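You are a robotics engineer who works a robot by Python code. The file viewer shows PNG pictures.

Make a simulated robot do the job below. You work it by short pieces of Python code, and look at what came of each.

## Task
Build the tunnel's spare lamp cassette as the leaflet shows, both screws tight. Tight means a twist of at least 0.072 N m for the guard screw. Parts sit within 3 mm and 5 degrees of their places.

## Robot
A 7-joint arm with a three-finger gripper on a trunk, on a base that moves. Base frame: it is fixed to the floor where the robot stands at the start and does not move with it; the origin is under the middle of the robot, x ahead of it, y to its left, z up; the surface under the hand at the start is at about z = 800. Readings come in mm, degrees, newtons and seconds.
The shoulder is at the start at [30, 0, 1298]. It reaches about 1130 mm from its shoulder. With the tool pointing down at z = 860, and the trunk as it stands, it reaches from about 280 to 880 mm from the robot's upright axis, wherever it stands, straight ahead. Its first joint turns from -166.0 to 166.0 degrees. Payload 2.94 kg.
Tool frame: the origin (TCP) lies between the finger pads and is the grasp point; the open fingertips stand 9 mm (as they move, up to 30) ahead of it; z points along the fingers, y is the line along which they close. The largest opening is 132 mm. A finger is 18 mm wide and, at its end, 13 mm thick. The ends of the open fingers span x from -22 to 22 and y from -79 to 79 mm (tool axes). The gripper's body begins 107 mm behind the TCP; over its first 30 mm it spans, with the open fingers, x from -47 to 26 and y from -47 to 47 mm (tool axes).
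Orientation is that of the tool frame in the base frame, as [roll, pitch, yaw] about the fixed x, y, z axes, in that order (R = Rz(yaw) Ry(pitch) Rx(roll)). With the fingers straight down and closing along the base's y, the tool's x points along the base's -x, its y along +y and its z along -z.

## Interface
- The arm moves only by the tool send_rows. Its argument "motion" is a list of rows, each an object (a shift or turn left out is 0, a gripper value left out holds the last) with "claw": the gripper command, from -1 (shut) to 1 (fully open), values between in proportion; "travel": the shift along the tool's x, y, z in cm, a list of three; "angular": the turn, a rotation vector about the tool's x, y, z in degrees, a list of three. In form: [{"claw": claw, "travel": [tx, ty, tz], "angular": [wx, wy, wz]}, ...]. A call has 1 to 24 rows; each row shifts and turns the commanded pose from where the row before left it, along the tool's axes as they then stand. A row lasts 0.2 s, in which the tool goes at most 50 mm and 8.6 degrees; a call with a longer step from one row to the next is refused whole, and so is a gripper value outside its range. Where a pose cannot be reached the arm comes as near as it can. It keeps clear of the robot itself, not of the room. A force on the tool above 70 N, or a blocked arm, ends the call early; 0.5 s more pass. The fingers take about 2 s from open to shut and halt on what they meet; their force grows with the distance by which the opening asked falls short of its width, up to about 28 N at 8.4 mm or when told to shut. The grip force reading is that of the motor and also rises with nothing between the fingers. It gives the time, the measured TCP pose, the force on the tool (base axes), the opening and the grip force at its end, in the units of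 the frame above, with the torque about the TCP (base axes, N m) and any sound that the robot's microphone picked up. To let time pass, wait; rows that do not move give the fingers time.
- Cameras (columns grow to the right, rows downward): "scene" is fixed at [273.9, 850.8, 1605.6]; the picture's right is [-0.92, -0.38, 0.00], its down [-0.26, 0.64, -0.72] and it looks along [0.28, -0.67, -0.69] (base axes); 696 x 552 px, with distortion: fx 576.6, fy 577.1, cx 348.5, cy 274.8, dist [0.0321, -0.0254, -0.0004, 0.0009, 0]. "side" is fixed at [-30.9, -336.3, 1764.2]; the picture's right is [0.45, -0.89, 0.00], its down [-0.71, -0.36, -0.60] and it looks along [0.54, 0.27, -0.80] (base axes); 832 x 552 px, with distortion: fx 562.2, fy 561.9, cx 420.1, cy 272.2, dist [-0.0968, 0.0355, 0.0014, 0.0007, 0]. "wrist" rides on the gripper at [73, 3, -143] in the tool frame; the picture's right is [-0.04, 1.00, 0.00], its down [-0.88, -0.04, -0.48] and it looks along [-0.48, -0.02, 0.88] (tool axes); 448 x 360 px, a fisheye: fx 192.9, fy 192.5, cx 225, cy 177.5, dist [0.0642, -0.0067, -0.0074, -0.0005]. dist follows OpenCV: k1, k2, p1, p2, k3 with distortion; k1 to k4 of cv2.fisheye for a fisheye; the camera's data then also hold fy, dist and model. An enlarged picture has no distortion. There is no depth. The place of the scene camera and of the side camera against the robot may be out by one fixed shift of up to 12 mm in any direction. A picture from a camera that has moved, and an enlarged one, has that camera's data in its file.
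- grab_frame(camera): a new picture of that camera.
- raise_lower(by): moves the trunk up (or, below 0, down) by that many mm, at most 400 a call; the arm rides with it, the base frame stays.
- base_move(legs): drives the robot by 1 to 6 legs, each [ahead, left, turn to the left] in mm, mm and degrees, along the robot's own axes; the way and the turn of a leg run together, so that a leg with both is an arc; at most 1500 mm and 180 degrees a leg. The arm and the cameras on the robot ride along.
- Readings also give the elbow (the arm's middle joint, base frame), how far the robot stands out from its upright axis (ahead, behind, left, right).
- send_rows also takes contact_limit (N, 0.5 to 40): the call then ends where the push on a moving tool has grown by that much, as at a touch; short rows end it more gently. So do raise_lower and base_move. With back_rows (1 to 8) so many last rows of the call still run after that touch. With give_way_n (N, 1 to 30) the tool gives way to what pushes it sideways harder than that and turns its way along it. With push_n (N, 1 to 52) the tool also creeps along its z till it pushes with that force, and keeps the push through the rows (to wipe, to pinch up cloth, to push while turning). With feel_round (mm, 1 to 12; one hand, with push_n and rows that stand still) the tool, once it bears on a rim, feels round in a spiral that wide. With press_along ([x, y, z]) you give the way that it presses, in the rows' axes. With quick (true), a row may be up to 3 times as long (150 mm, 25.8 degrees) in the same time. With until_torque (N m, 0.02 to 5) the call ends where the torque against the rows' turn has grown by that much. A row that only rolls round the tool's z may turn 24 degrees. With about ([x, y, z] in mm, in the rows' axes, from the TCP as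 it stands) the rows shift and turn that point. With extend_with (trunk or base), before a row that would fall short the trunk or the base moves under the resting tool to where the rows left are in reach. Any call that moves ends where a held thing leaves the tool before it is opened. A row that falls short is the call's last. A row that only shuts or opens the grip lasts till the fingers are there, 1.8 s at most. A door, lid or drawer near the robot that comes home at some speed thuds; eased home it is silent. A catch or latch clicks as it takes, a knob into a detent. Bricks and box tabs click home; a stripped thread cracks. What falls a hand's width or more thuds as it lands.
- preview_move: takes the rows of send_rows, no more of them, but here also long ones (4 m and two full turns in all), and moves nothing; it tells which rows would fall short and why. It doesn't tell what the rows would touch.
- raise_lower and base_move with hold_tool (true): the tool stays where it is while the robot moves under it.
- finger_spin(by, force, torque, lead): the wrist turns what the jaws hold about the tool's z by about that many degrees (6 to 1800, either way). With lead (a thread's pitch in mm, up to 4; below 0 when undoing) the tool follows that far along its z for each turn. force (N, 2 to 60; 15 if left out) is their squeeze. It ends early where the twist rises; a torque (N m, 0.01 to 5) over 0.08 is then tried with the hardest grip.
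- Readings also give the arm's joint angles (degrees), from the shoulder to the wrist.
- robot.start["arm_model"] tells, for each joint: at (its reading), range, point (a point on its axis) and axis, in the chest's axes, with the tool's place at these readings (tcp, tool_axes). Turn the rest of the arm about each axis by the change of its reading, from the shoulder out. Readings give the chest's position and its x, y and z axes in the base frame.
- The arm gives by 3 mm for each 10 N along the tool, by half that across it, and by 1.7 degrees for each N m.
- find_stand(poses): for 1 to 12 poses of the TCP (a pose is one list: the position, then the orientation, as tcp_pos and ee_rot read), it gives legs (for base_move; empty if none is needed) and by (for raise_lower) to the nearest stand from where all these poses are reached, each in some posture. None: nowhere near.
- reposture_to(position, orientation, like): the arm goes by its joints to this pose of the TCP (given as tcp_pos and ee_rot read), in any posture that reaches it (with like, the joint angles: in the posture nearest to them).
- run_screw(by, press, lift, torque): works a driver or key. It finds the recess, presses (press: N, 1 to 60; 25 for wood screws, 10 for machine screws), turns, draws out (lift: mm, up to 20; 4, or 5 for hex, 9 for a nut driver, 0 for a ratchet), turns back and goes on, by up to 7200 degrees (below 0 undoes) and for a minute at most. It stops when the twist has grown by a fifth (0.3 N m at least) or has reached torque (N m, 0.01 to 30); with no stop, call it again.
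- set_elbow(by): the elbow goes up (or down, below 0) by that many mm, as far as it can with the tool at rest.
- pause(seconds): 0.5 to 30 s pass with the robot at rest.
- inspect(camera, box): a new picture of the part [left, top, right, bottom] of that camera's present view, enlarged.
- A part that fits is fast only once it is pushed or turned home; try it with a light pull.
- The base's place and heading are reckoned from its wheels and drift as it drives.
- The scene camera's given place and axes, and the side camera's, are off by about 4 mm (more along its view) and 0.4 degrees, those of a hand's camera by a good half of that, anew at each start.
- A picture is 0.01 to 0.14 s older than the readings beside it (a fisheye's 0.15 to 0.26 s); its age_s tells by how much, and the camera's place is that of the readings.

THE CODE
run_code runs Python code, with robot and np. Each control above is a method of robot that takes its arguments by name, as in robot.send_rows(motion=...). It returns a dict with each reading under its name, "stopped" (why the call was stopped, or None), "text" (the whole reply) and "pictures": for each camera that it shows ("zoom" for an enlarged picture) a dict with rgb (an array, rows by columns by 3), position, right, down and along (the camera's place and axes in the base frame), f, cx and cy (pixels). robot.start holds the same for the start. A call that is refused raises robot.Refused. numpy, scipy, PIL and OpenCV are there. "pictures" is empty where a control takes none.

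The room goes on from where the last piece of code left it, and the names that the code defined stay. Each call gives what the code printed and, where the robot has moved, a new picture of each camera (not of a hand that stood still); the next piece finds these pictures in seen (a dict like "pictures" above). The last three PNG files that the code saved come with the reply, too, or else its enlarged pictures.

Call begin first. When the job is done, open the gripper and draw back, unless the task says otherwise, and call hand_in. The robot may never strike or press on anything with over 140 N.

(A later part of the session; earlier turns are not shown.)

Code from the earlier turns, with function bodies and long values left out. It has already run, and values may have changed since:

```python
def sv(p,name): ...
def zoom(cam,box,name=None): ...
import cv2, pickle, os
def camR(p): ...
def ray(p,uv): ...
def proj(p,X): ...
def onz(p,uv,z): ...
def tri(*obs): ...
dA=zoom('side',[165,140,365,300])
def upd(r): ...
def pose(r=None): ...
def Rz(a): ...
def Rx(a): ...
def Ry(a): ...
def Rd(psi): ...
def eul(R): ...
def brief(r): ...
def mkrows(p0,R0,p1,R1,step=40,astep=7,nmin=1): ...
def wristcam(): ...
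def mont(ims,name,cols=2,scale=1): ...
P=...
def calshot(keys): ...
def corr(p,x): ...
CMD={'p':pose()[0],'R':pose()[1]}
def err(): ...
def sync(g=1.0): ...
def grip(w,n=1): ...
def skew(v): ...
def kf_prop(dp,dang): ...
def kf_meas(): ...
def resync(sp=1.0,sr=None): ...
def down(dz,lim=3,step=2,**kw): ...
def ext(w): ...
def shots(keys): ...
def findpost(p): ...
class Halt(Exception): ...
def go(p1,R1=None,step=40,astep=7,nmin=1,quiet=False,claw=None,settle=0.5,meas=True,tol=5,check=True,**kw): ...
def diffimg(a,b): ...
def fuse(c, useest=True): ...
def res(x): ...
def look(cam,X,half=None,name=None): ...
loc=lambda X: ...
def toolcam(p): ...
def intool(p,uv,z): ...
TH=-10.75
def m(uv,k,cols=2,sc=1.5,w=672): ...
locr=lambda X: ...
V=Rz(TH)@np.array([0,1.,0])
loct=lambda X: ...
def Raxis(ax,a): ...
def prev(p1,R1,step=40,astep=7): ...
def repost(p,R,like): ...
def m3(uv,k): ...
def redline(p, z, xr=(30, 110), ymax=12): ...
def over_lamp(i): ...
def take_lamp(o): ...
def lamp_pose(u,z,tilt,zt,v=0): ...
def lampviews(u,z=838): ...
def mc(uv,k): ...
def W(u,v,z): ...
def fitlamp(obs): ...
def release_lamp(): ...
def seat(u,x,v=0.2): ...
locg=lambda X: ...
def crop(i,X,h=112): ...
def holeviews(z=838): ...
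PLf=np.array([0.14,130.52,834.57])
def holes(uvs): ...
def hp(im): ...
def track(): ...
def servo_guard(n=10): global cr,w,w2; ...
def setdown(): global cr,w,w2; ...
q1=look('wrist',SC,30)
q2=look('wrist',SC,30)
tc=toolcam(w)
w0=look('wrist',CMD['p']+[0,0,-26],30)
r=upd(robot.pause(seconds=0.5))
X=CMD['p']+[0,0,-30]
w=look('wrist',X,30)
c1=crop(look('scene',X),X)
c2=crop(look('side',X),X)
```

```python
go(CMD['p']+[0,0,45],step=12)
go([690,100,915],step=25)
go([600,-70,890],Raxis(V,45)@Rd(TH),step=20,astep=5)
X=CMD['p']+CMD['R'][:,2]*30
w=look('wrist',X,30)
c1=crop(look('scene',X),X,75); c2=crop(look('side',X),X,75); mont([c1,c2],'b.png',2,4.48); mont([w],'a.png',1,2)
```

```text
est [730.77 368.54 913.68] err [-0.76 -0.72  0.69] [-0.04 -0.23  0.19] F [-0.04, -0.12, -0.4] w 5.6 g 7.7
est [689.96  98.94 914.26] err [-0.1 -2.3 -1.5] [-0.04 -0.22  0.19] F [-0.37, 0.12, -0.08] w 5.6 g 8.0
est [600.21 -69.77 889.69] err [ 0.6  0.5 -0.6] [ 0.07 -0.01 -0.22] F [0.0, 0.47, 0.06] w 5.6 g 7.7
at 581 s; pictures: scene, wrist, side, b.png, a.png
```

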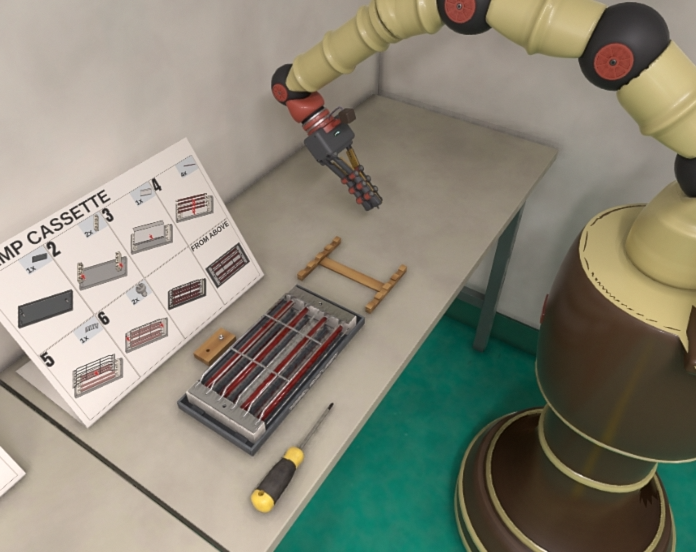

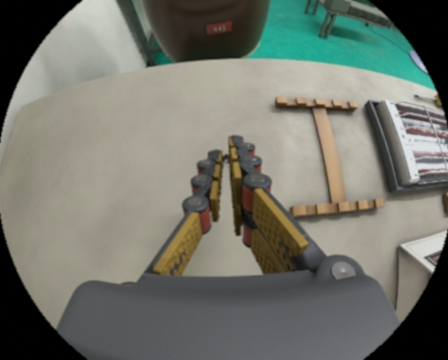

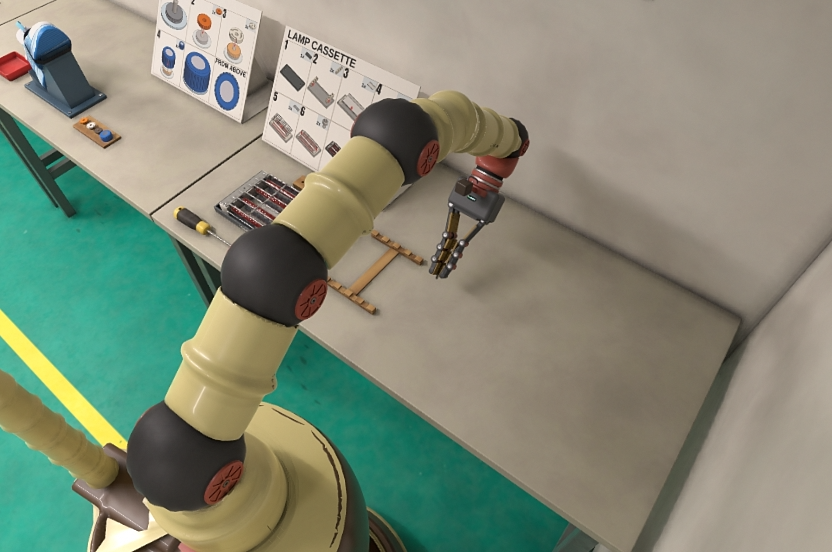

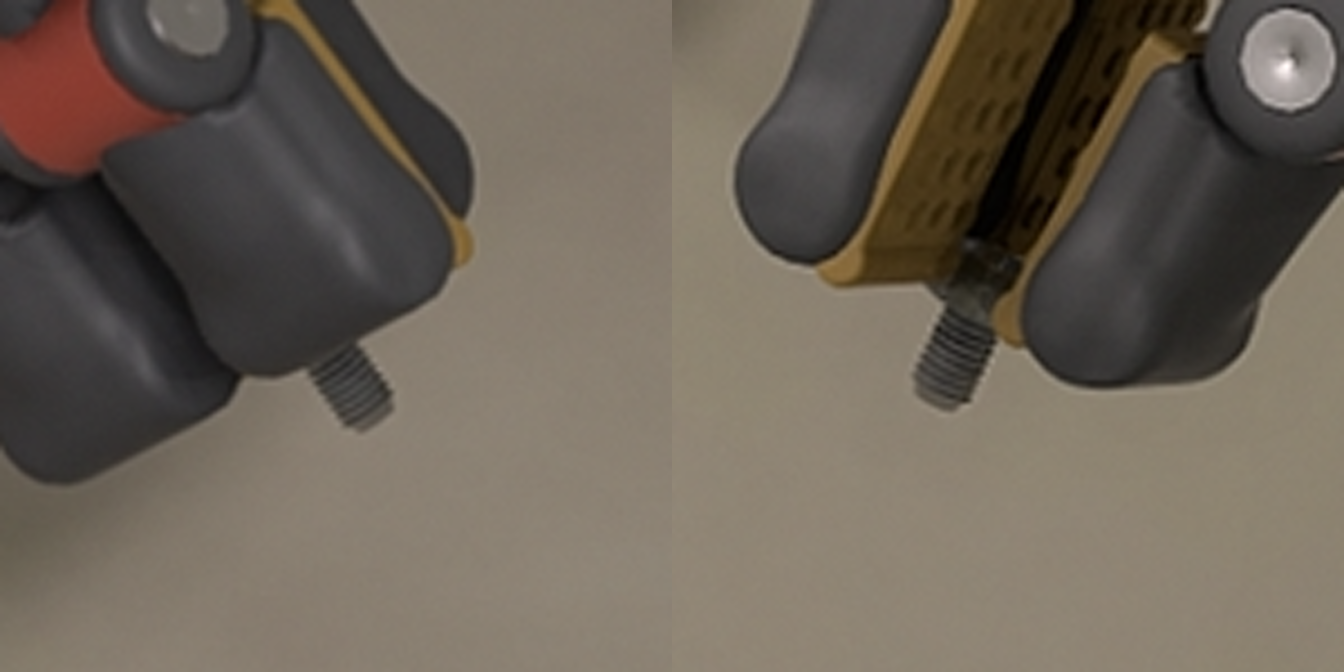

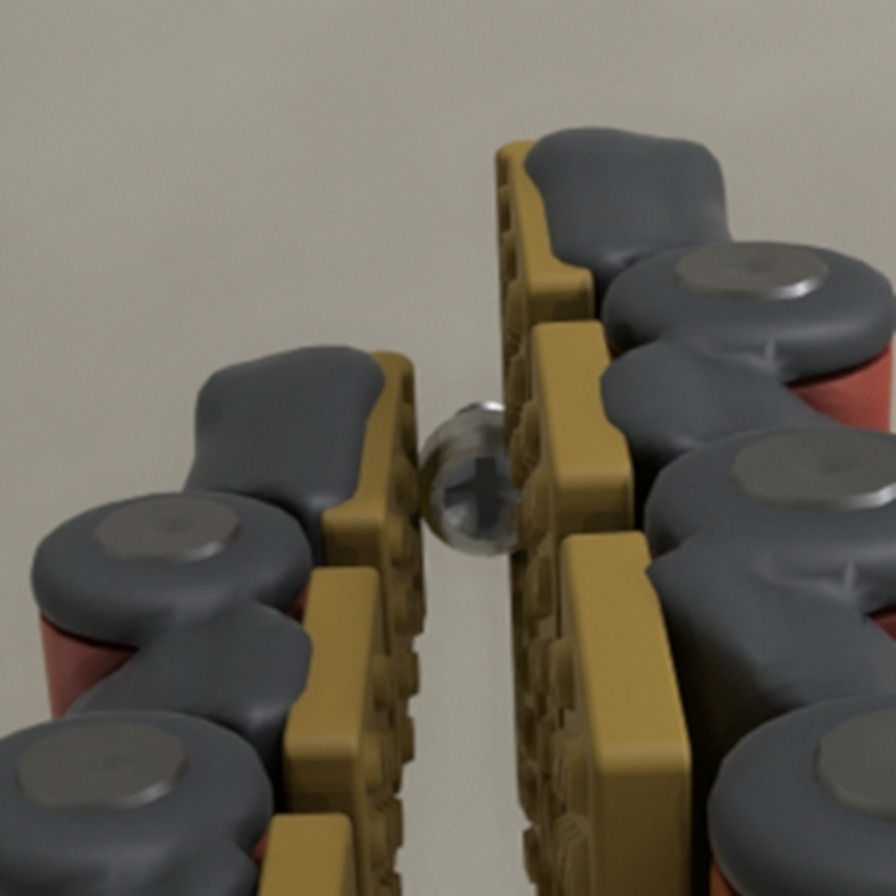

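```python
mm=lambda uv,k: m(uv,k,2,4.48,672)+0.11-0.5
Xt,e=tri((c1,mm((371,418),0)),(c2,mm((938,402),1))); print('tip',CMD['R'].T@(Xt-CMD['p']),e)
for c,k in ((c1,0),(c2,1)):
    a=proj(c,Xt); b=proj(c,Xt-CMD['R'][:,2]*10); print('axis dir',(b-a)*4.48,np.degrees(np.arctan2(*(b-a))))
print('obs',np.degrees(np.arctan2(333-371,356-418)),np.degrees(np.arctan2(968-938,318-402)))
Xp,e=tri((c1,mm((462,255),0)),(c2,mm((838,280),1))); print('pad corner',CMD['R'].T@(Xp-CMD['p']),e, 'tip rel pad',CMD['R'].T@(Xt-Xp))
print('head top in tool',intool(w,(486/2,500/2),23.0))
tc=toolcam(w); print('tip edge',intool(w,(484/2,403/2),36.5))
```

```text
tip [ 0.64  2.88 36.57] [0.34, 0.34]
axis dir [ -73.58 -102.08] -144.2143624911659
axis dir [  57.91 -117.75] 153.81043130968823
obs -148.49573328079583 160.3461759419467
pad corner [22.36  6.05 27.49] [0.11, 0.11] tip rel pad [-21.72  -3.16   9.08]
head top in tool [-0.23  1.74 23.  ]
tip edge [ 1.04  1.76 36.5 ]
at 581 s; pictures: none, as the robot has not moved
```

```python
go([600,0,930],Rd(TH),step=20,astep=5)
TIP=np.array([-1.0,1.76,36.4])
HL=W(0,130.15,837); HR=W(0,-130.15,837)
R_=Rd(TH)
go(HL+[0,0,50]-R_@TIP,R_,step=25)
go(HL+[0,0,13]-R_@TIP,R_,step=6,contact_limit=3)
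def screwview(H):
    w=look('wrist',CMD['p']+CMD['R'][:,2]*40,30); j=crop(w,CMD['p']+CMD['R'][:,2]*38,112); mont([j],'a.png',1,4)
    c1=crop(look('scene',H),H); c2=crop(look('side',H),H); mont([c1,c2],'b.png',2,3); return j,c1,c2
j,c1,c2=screwview(HL); print(proj(toolcam(j),[TIP[0],TIP[1],CMD['p'][2]-837])*4)
```

```text
est [599.67   0.19 929.66] err [-0.9  0.5 -1. ] [-0.1   0.02 -0.25] F [-0.05, 0.18, 0.24] w 5.6 g 7.9
est [635.   464.73 923.54] err [ 1.53 -1.71  0.2 ] [-0.1   0.02 -0.25] F [0.16, 0.13, 0.28] w 5.6 g 7.7
est [633.45 465.85 886.36] err [-1.27  0.09 -0.1 ] [-0.1   0.02 -0.25] F [0.21, -0.23, 0.06] w 5.6 g 8.3
[508.68 351.53]
at 592 s; pictures: scene, wrist, side, a.png, b.png
```

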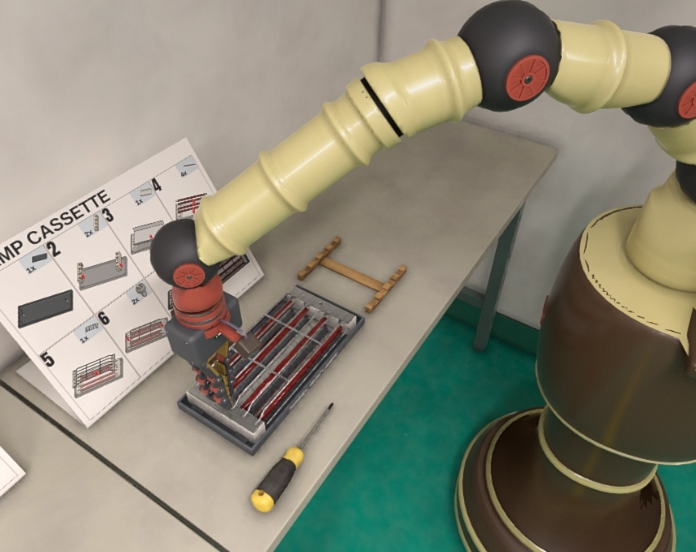

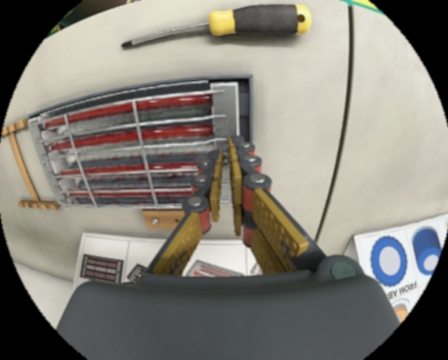

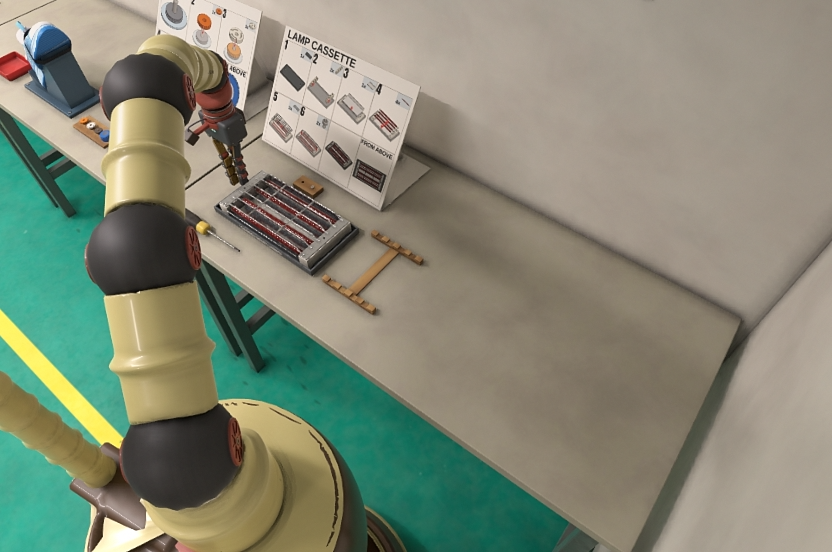

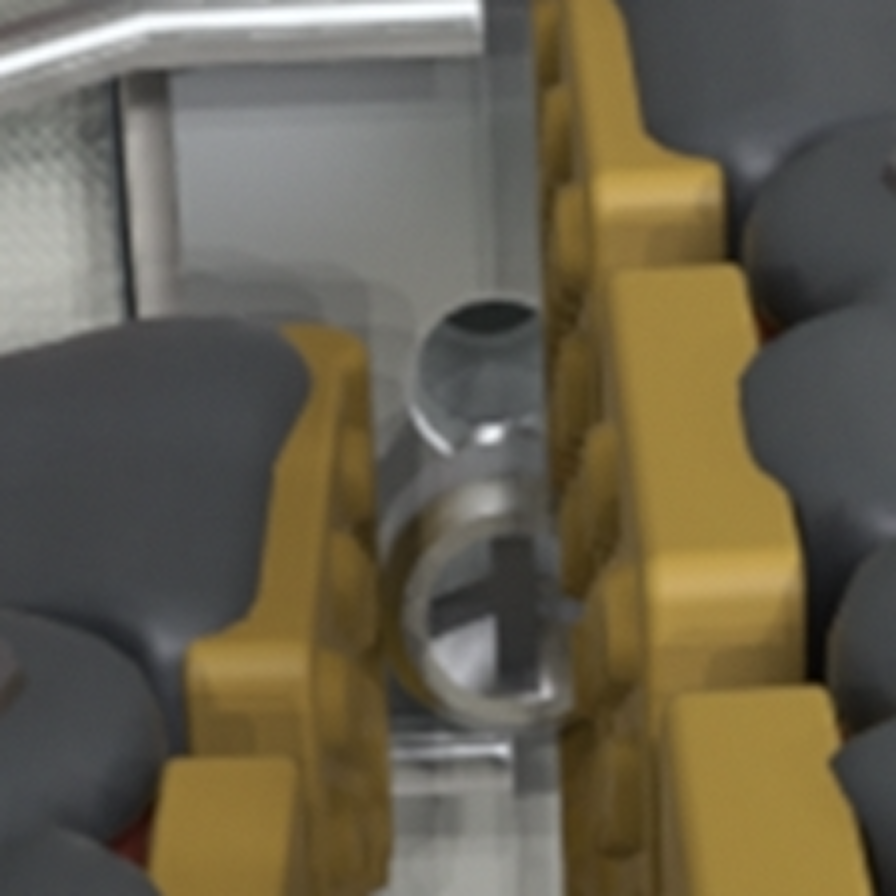

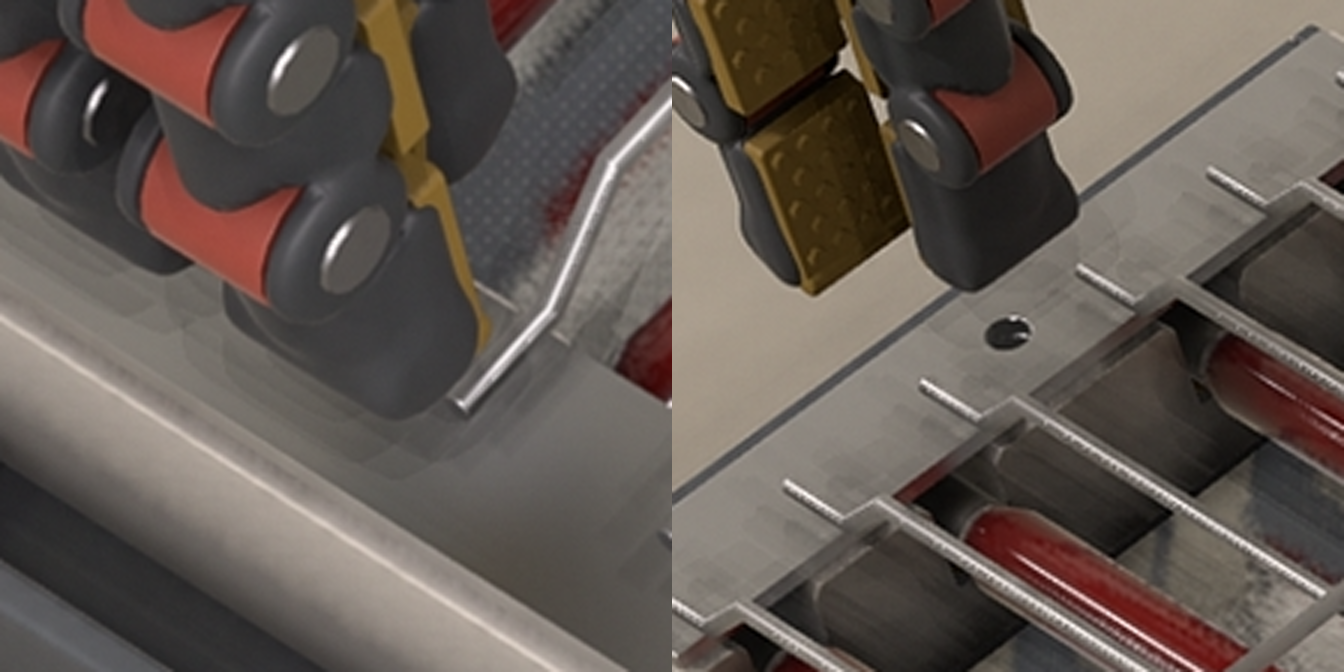

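```python
m3x=lambda uv,k: m(uv,k,2,3,672)+0.17-0.5
ht=intool(j,(499/4-0.38,385/4-0.38),CMD['p'][2]-837); print('wrist: hole-tip in tool',ht-TIP)
Xp,e=tri((c1,m3x((484,335),0)),(c2,m3x((810,291),1))); tipw=Xp+CMD['R']@np.array([-21.72,-3.16,9.08])
Hf=W(PLf[0]-0.2,PLf[1],PLf[2]+3); print('fixed: hole-tip in tool',CMD['R'].T@(Hf-tipw),e)
```

```text
wrist: hole-tip in tool [-1.2  -0.45 12.96]
fixed: hole-tip in tool [-2.09  0.26 15.42] [0.33, 0.33]
at 592 s; pictures: none, as the robot has not moved
```

```python
go(CMD['p']+CMD['R']@np.array([-1.4,-0.3,6]),step=2,contact_limit=2.5)
j,c1,c2=screwview(HL); print(proj(toolcam(j),[TIP[0],TIP[1],CMD['p'][2]-837.3])*4+1.5)
```

```text
est [634.66 465.38 880.86] err [-0.37  0.31  1.74] [-0.1   0.01 -0.26] F [-0.03, 0.22, 0.21] w 5.6 g 7.5
[515.31 406.22]
at 595 s; pictures: scene, wrist, side, a.png, b.png
```

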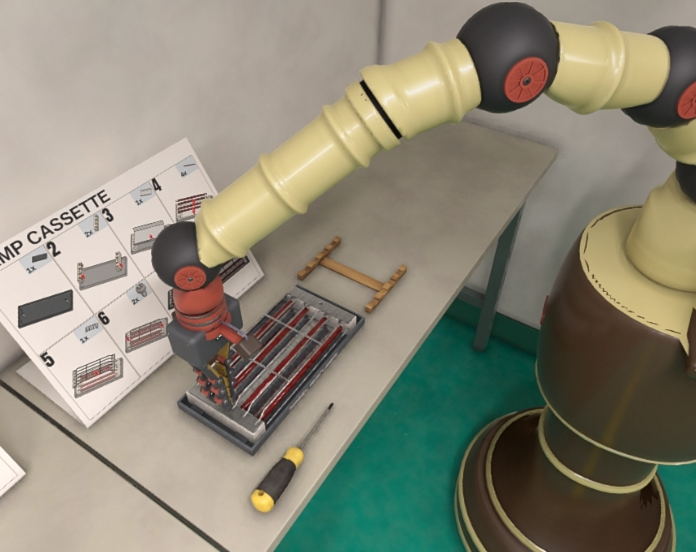

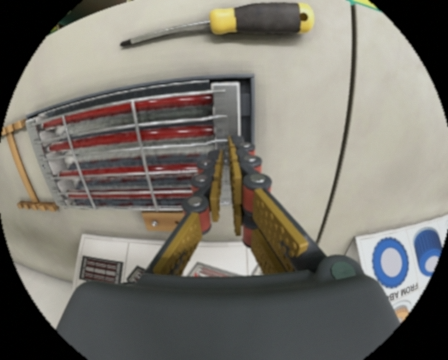

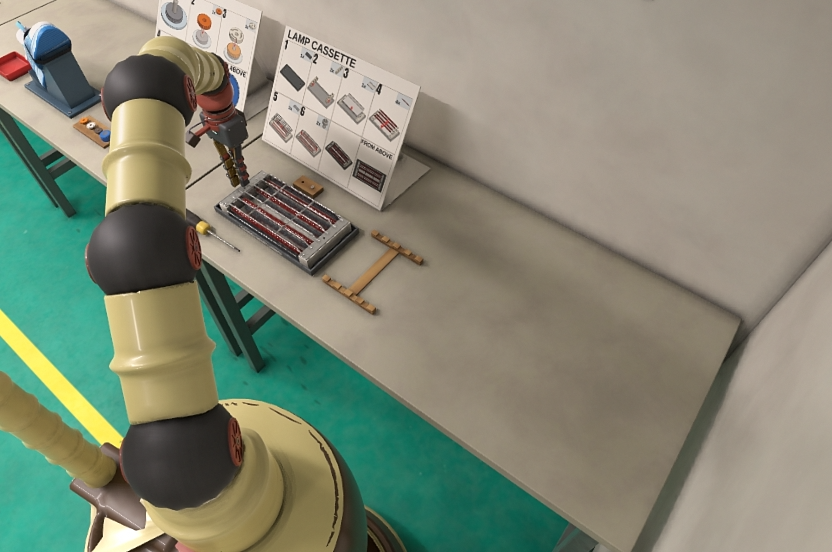

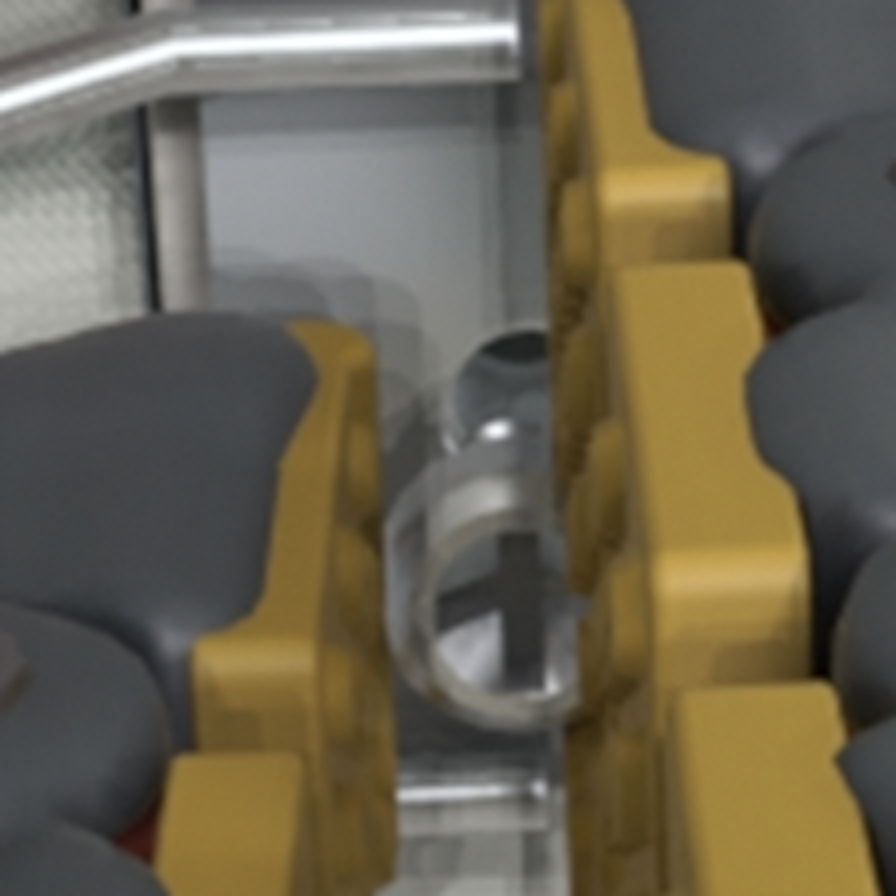

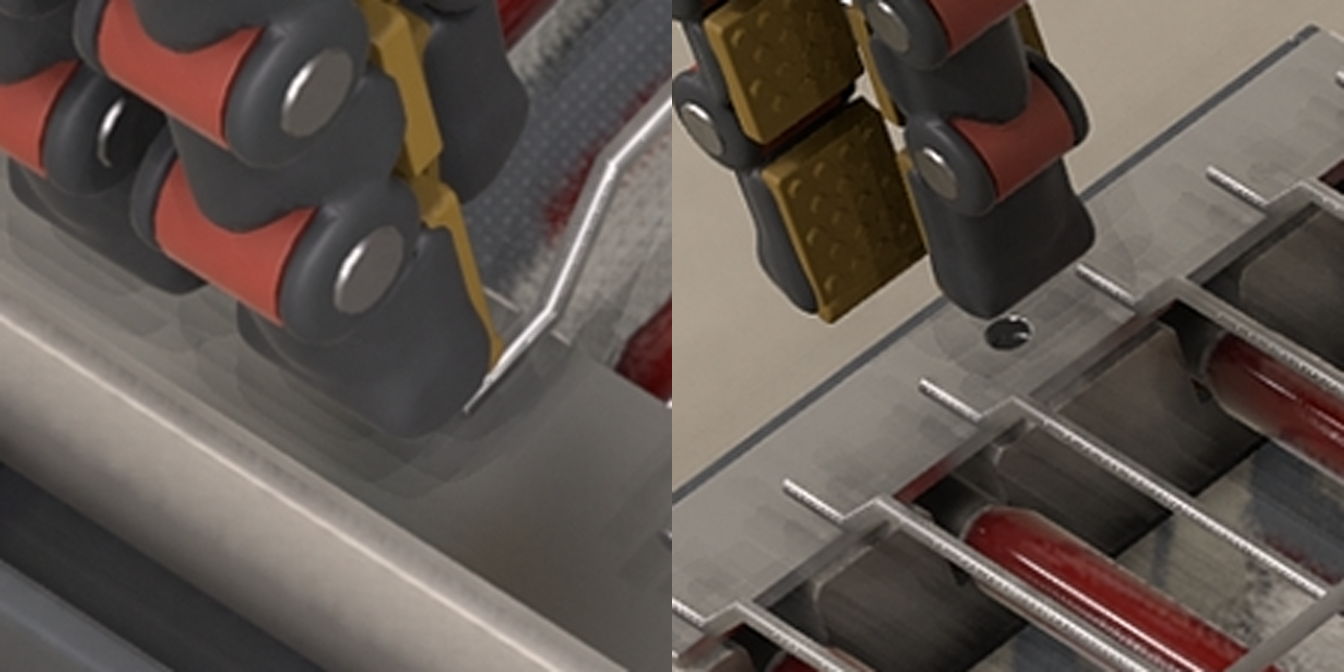

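```python
go(CMD['p']+CMD['R']@np.array([-0.3,0.5,2]),nmin=2,meas=False,contact_limit=2.5)
j,c1,c2=screwview(HL); print(proj(toolcam(j),[TIP[0],TIP[1],CMD['p'][2]-837.3])*4+1.5)
```

```text
est [635.05 465.82 878.86] err [-0.65 -0.12  1.24] [-0.11  0.01 -0.26] F [-0.38, -0.1, -0.23] w 5.6 g 7.6
[503.77 419.1 ]
at 596 s; pictures: scene, wrist, side, a.png, b.png
```

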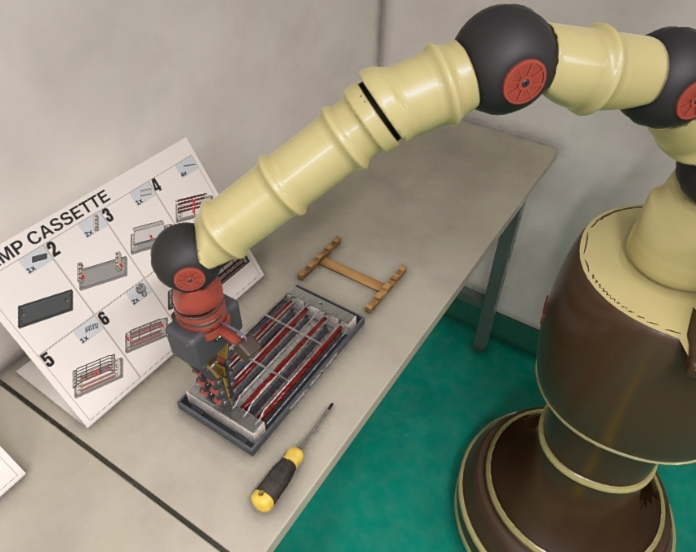

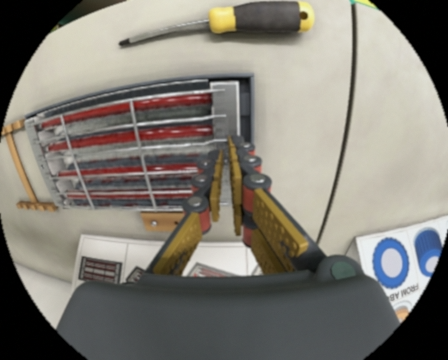

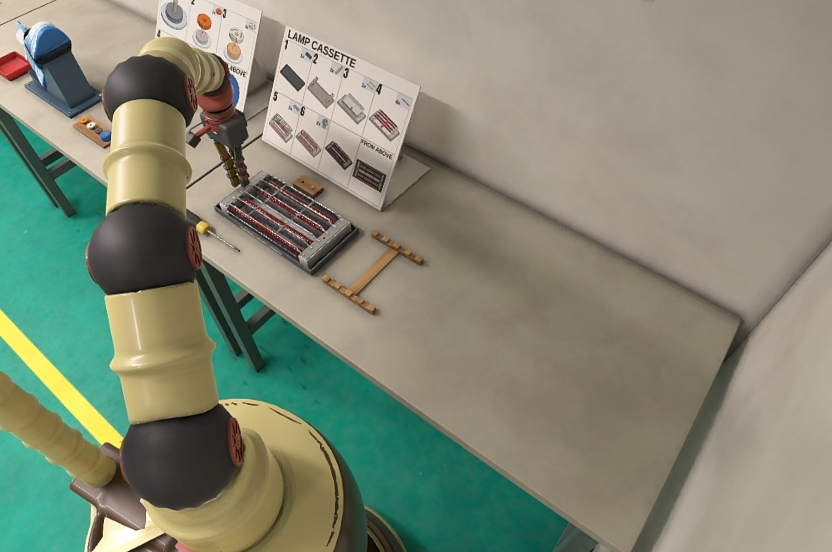

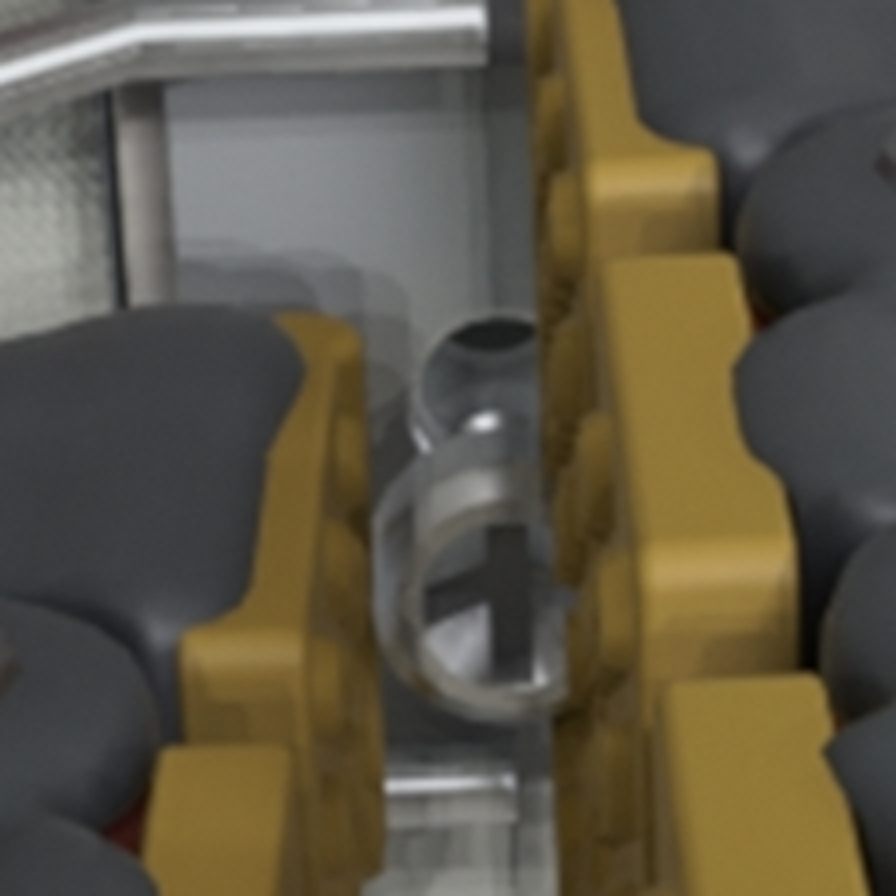

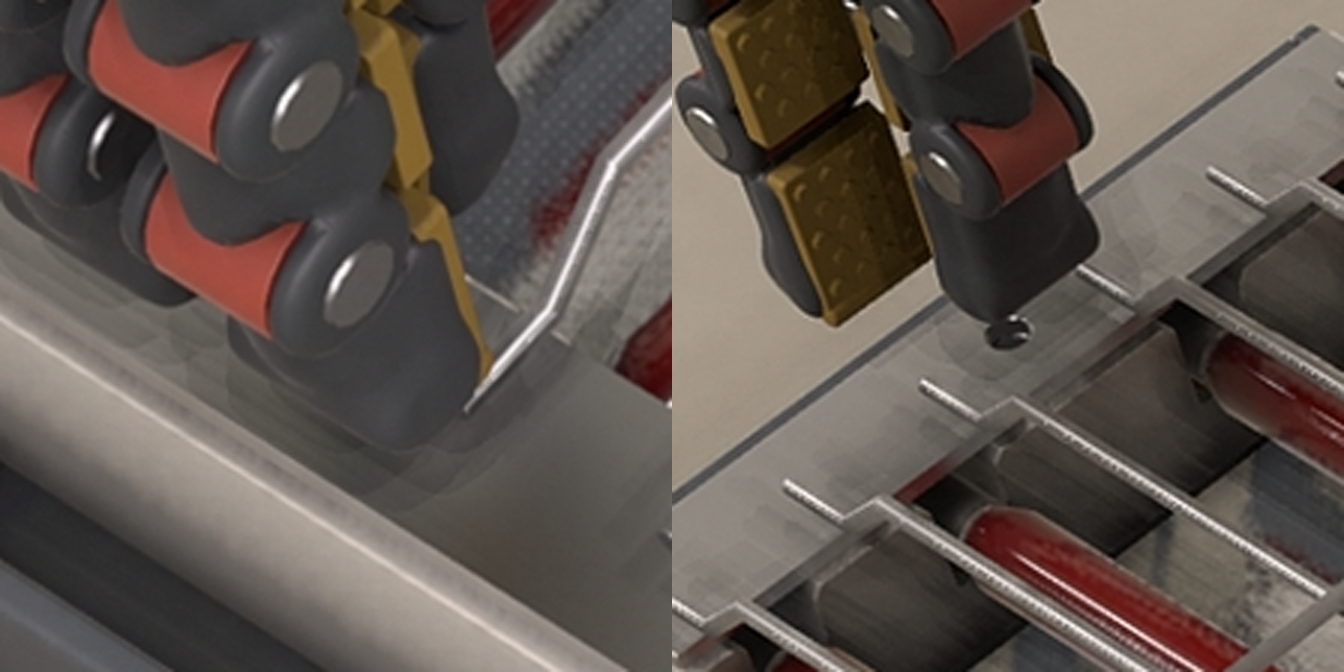

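```python
def trunk(by):
    r=upd(robot.raise_lower(by=by)); CMD['p']=CMD['p']+[0,0,by]
    if r['stopped'] or 'sound' in r['text']: print(r['text'])
    r=upd(robot.pause(seconds=0.6)); return r
for i in range(12):
    r=trunk(-1.0); print(round(CMD['p'][2],1),r['tcp_pos'],r['mean force'],r['gripper_width'])
    if np.linalg.norm(r['mean force'])>1.2: break
j,c1,c2=screwview(HL)
```

```text
877.9 [634.8, 466.2, 878.2] [0.19, -0.3, 0.1] 5.6
876.9 [634.8, 466.3, 878.2] [0.21, 0.26, -0.24] 5.6
875.9 [634.9, 466.1, 876.7] [-0.51, 0.02, -0.35] 5.6
874.9 [635.0, 466.6, 875.4] [-0.11, -0.06, 0.18] 5.6
873.9 [634.5, 466.0, 874.7] [0.23, 0.33, 0.37] 5.6
872.9 [635.1, 467.8, 874.6] [-0.03, 0.05, -0.2] 5.6
871.9 [634.1, 466.2, 872.7] [-0.29, -0.21, -0.05] 5.6
870.9 [635.3, 465.9, 870.5] [-0.03, -0.1, 0.3] 5.6
869.9 [633.7, 465.5, 871.3] [-0.01, 0.05, -0.29] 5.6
868.9 [634.9, 465.5, 870.7] [0.09, 0.07, -0.47] 5.4
867.9 [635.4, 465.3, 870.9] [1.06, -0.06, -2.02] 5.4
at 610 s; pictures: scene, wrist, side, a.png, b.png
```

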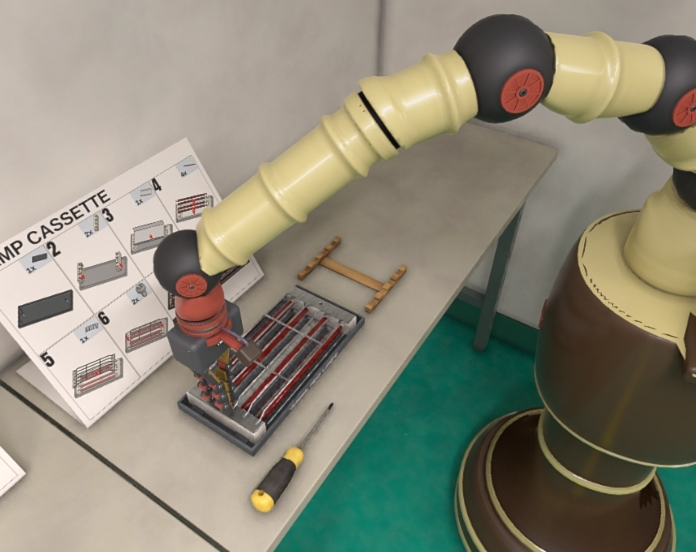

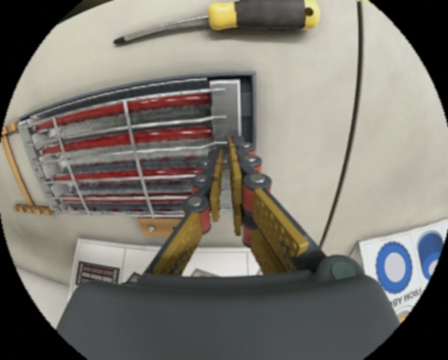

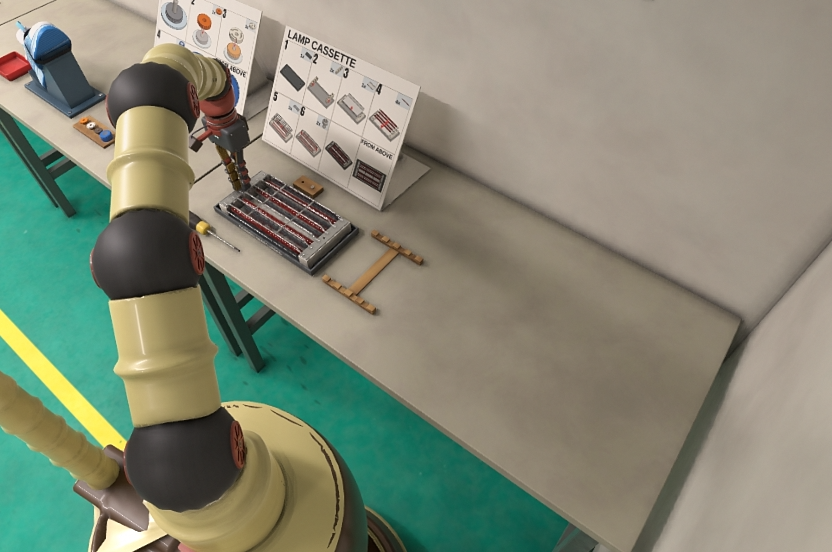

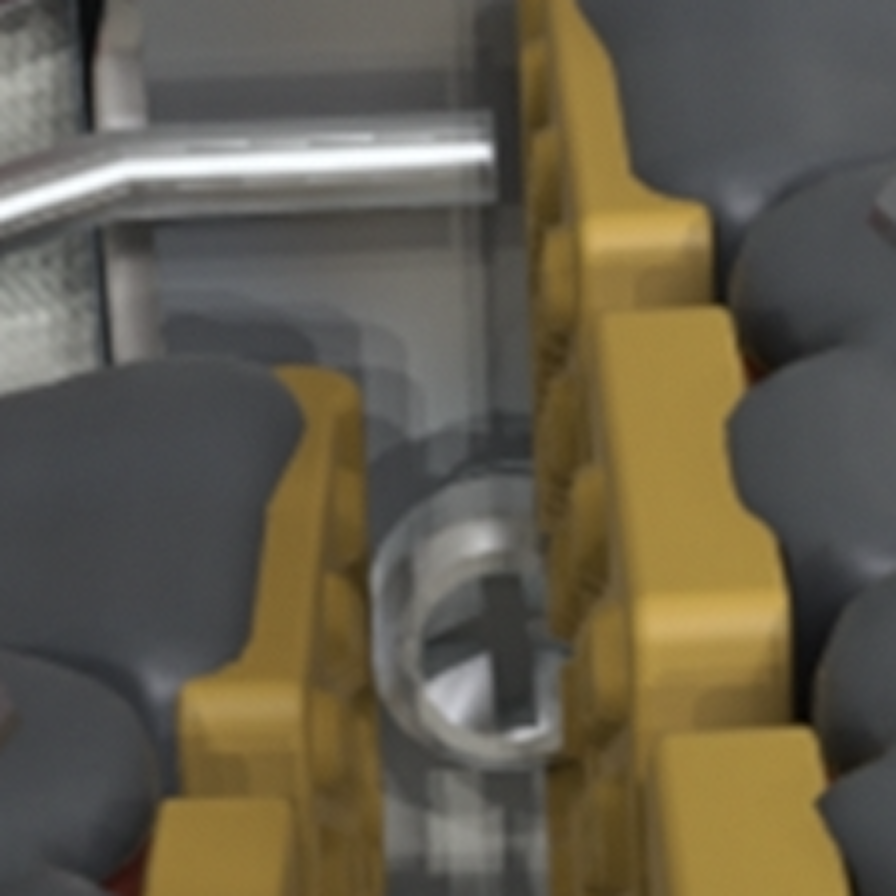

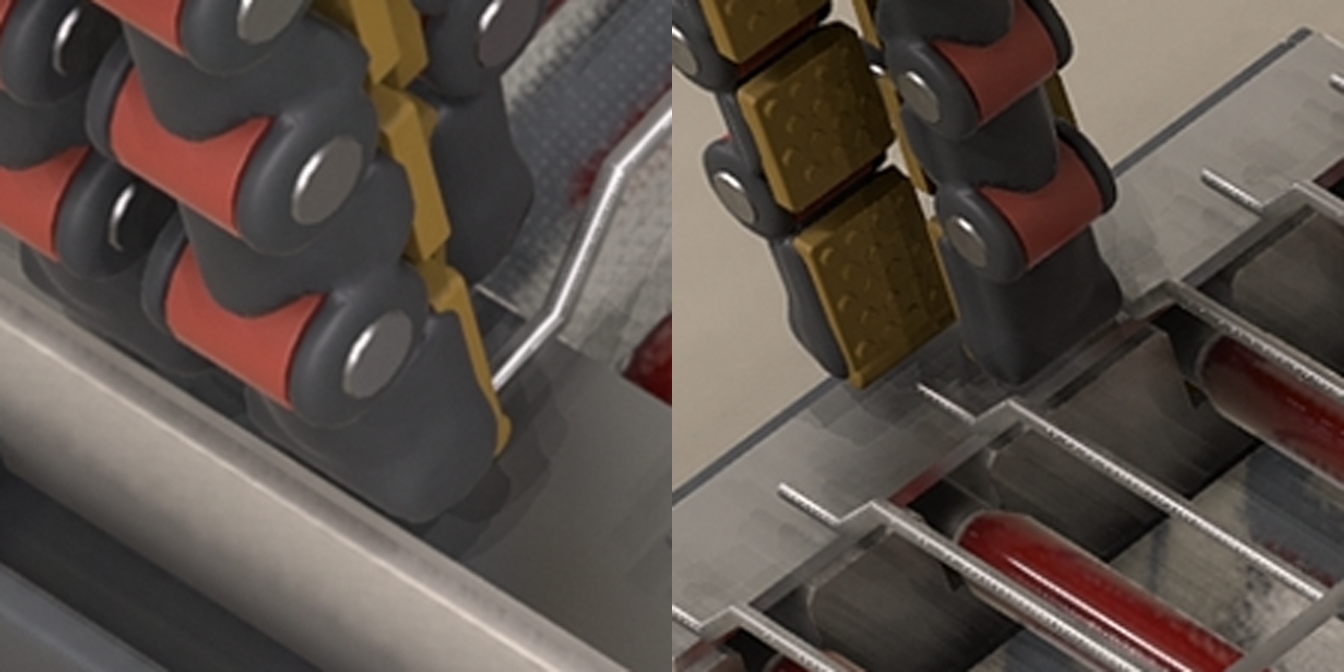

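```python
for i in range(5):
    r=trunk(-0.7); print(round(CMD['p'][2],1),r['tcp_pos'],r['mean force'],r['gripper_width'])
    if r['mean force'][2]>0.8: break
j,c1,c2=screwview(HL)
n=zoom('side',[165,140,365,300]); 
def shift(a,b,c,h=22):
    A=hp(a)[ (c[1]-h)*4:(c[1]+h)*4,(c[0]-h)*4:(c[0]+h)*4]; B=hp(b)[(c[1]-h-10)*4:(c[1]+h+10)*4,(c[0]-h-10)*4:(c[0]+h+10)*4]
    _,mx,_,l=cv2.minMaxLoc(cv2.matchTemplate(B,A,cv2.TM_CCOEFF_NORMED)); return (np.array(l)-40)/4,round(mx,2)
print([shift(dA['rgb'],n['rgb'],c,12) for c in [(582,460),(738,312),(470,390),(590,170)]])
```

```text
867.2 [635.4, 467.0, 868.7] [0.13, -0.83, -0.03] 5.4
866.5 [635.1, 467.0, 868.1] [1.11, -1.63, 1.44] 5.4
[(array([0.25, 0.  ]), 0.99), (array([-0.25, -0.5 ]), 0.91), (array([-0.25,  0.25]), 0.98), (array([-2.25, -1.  ]), 0.96)]
at 612 s; pictures: scene, wrist, side, a.png, b.png
```

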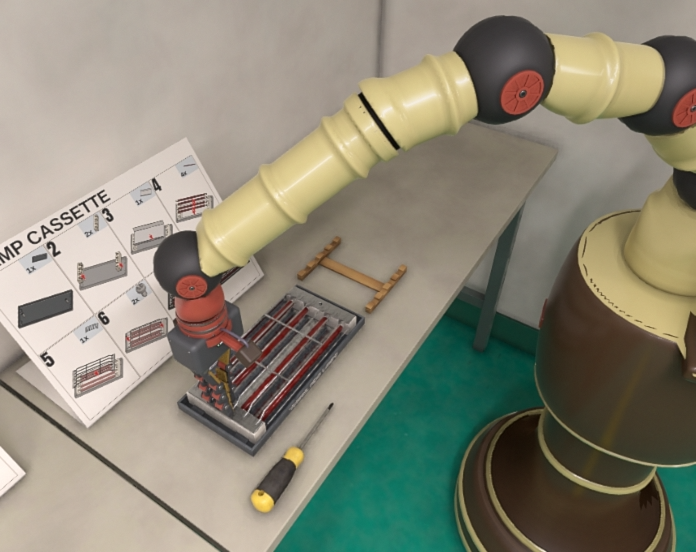

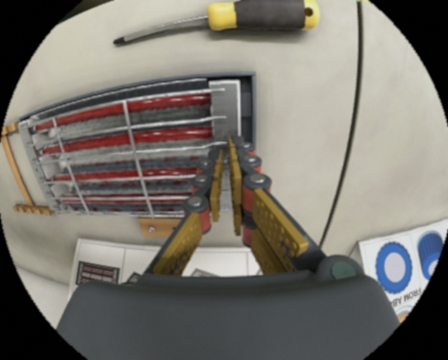

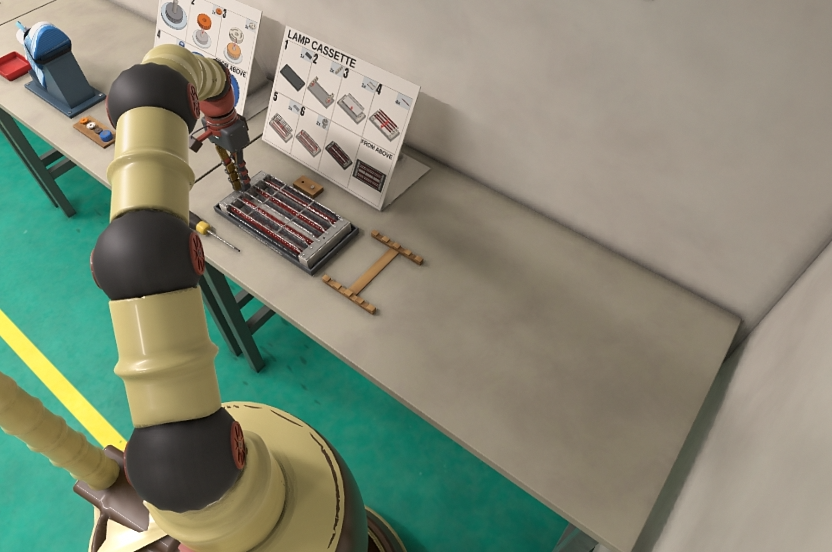

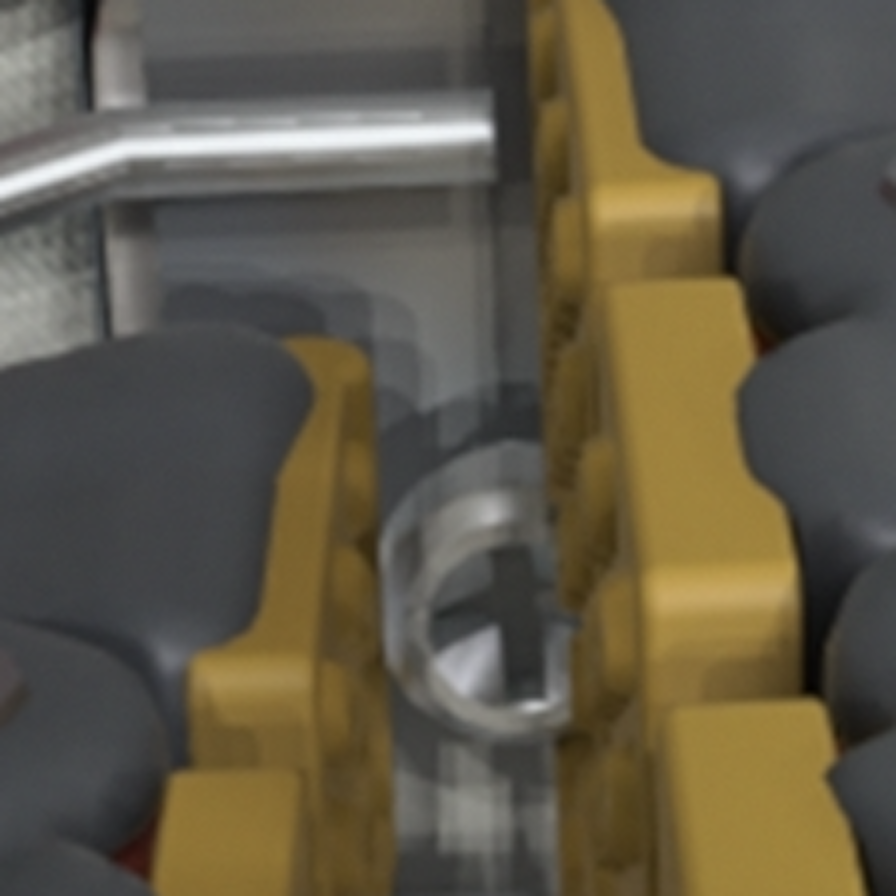

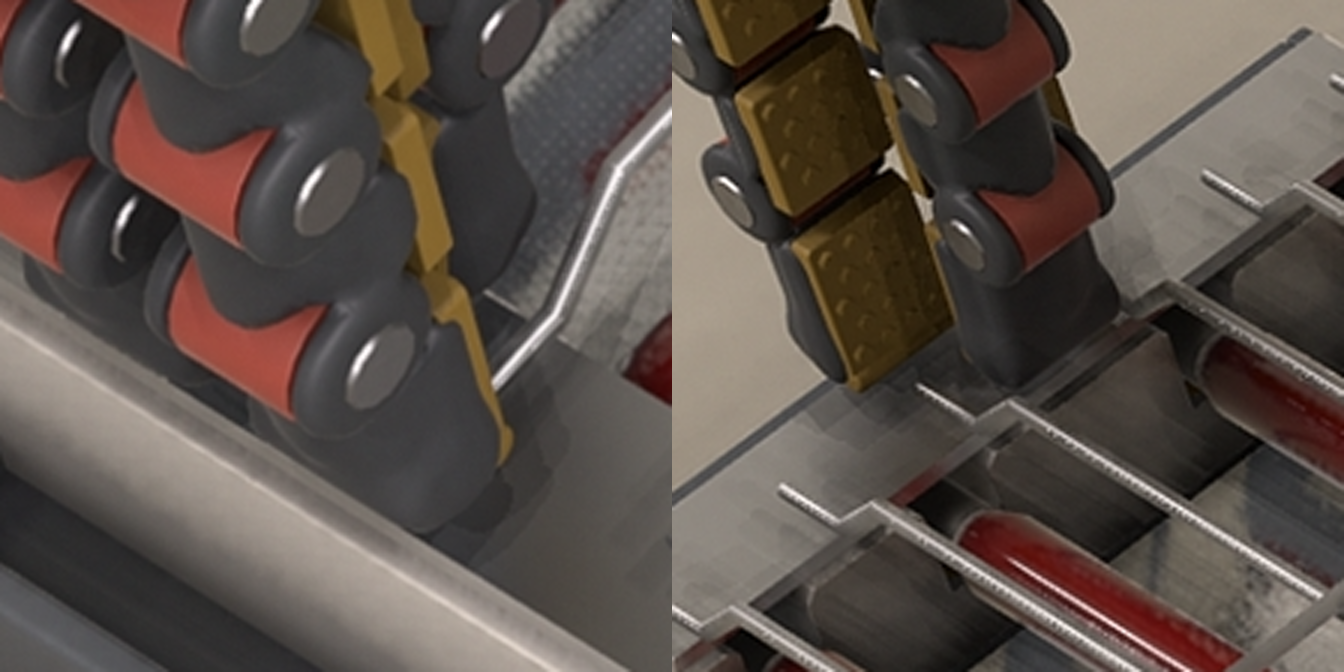

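```python
trunk(0.7)
grip(15)
r=upd(robot.pause(seconds=0.5)); brief(r); resync(0.8)
go(CMD['p']+[0,0,10],step=2,contact_limit=3)
go(CMD['p']+[0,0,30],step=8)
go(np.r_[P['s2'][:2],910],Rd(TH),step=25)
X=HL+[0,0,5]
c1=crop(look('scene',X),X,75); c2=crop(look('side',X),X,75); mont([c1,c2],'b.png',2,4.48)
go(np.r_[P['s2'][:2]+V[:2]*1.5,856],Rd(TH),step=6,contact_limit=3)
w=look('wrist',CMD['p']+[0,0,-30],30); mont([w],'a.png',1,2)
```

```text
t 614.0 p [634.2, 467.2, 868.7] rot [-179.7, -0.1, 169.2] F [-0.3, -0.1, -0.2] T [0.03, 0.03, -0.01] w 14.8 g 0.1 stop None
    mean force: [0.5, -1.43, 0.3] | joints allow a turn about the tool's z of: [120.0, -220.0]
t 614.5 p [634.5, 466.9, 868.8] rot [-179.7, -0.1, 169.1] F [0.2, 0.3, -0.2] T [0.01, -0.02, -0.02] w 14.8 g 0.0 stop None
    mean force: [-0.01, -0.23, 0.31]
est [634.5 466.2 878.7] err [ 0.  -1.4 -0.2] [-0.29  0.15 -0.16] F [0.33, 0.3, -0.46] w 14.8 g 0.1
est [634.64 465.97 908.83] err [ 0.4 -0.7  0.4] [-0.24  0.12 -0.14] F [-0.03, 0.16, 0.31] w 14.8 g 0.1
est [723.87 334.42 909.86] err [-1.97  0.96 -0.3 ] [ 0.12  0.08 -0.15] F [-0.13, 0.28, 0.29] w 14.8 g 0.2
est [724.83 335.43 855.76] err [-0.05 -0.71 -0.9 ] [ 0.12  0.08 -0.15] F [-0.09, -0.14, -0.03] w 14.8 g 0.1
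at 624 s; pictures: scene, wrist, side, b.png, a.png
```

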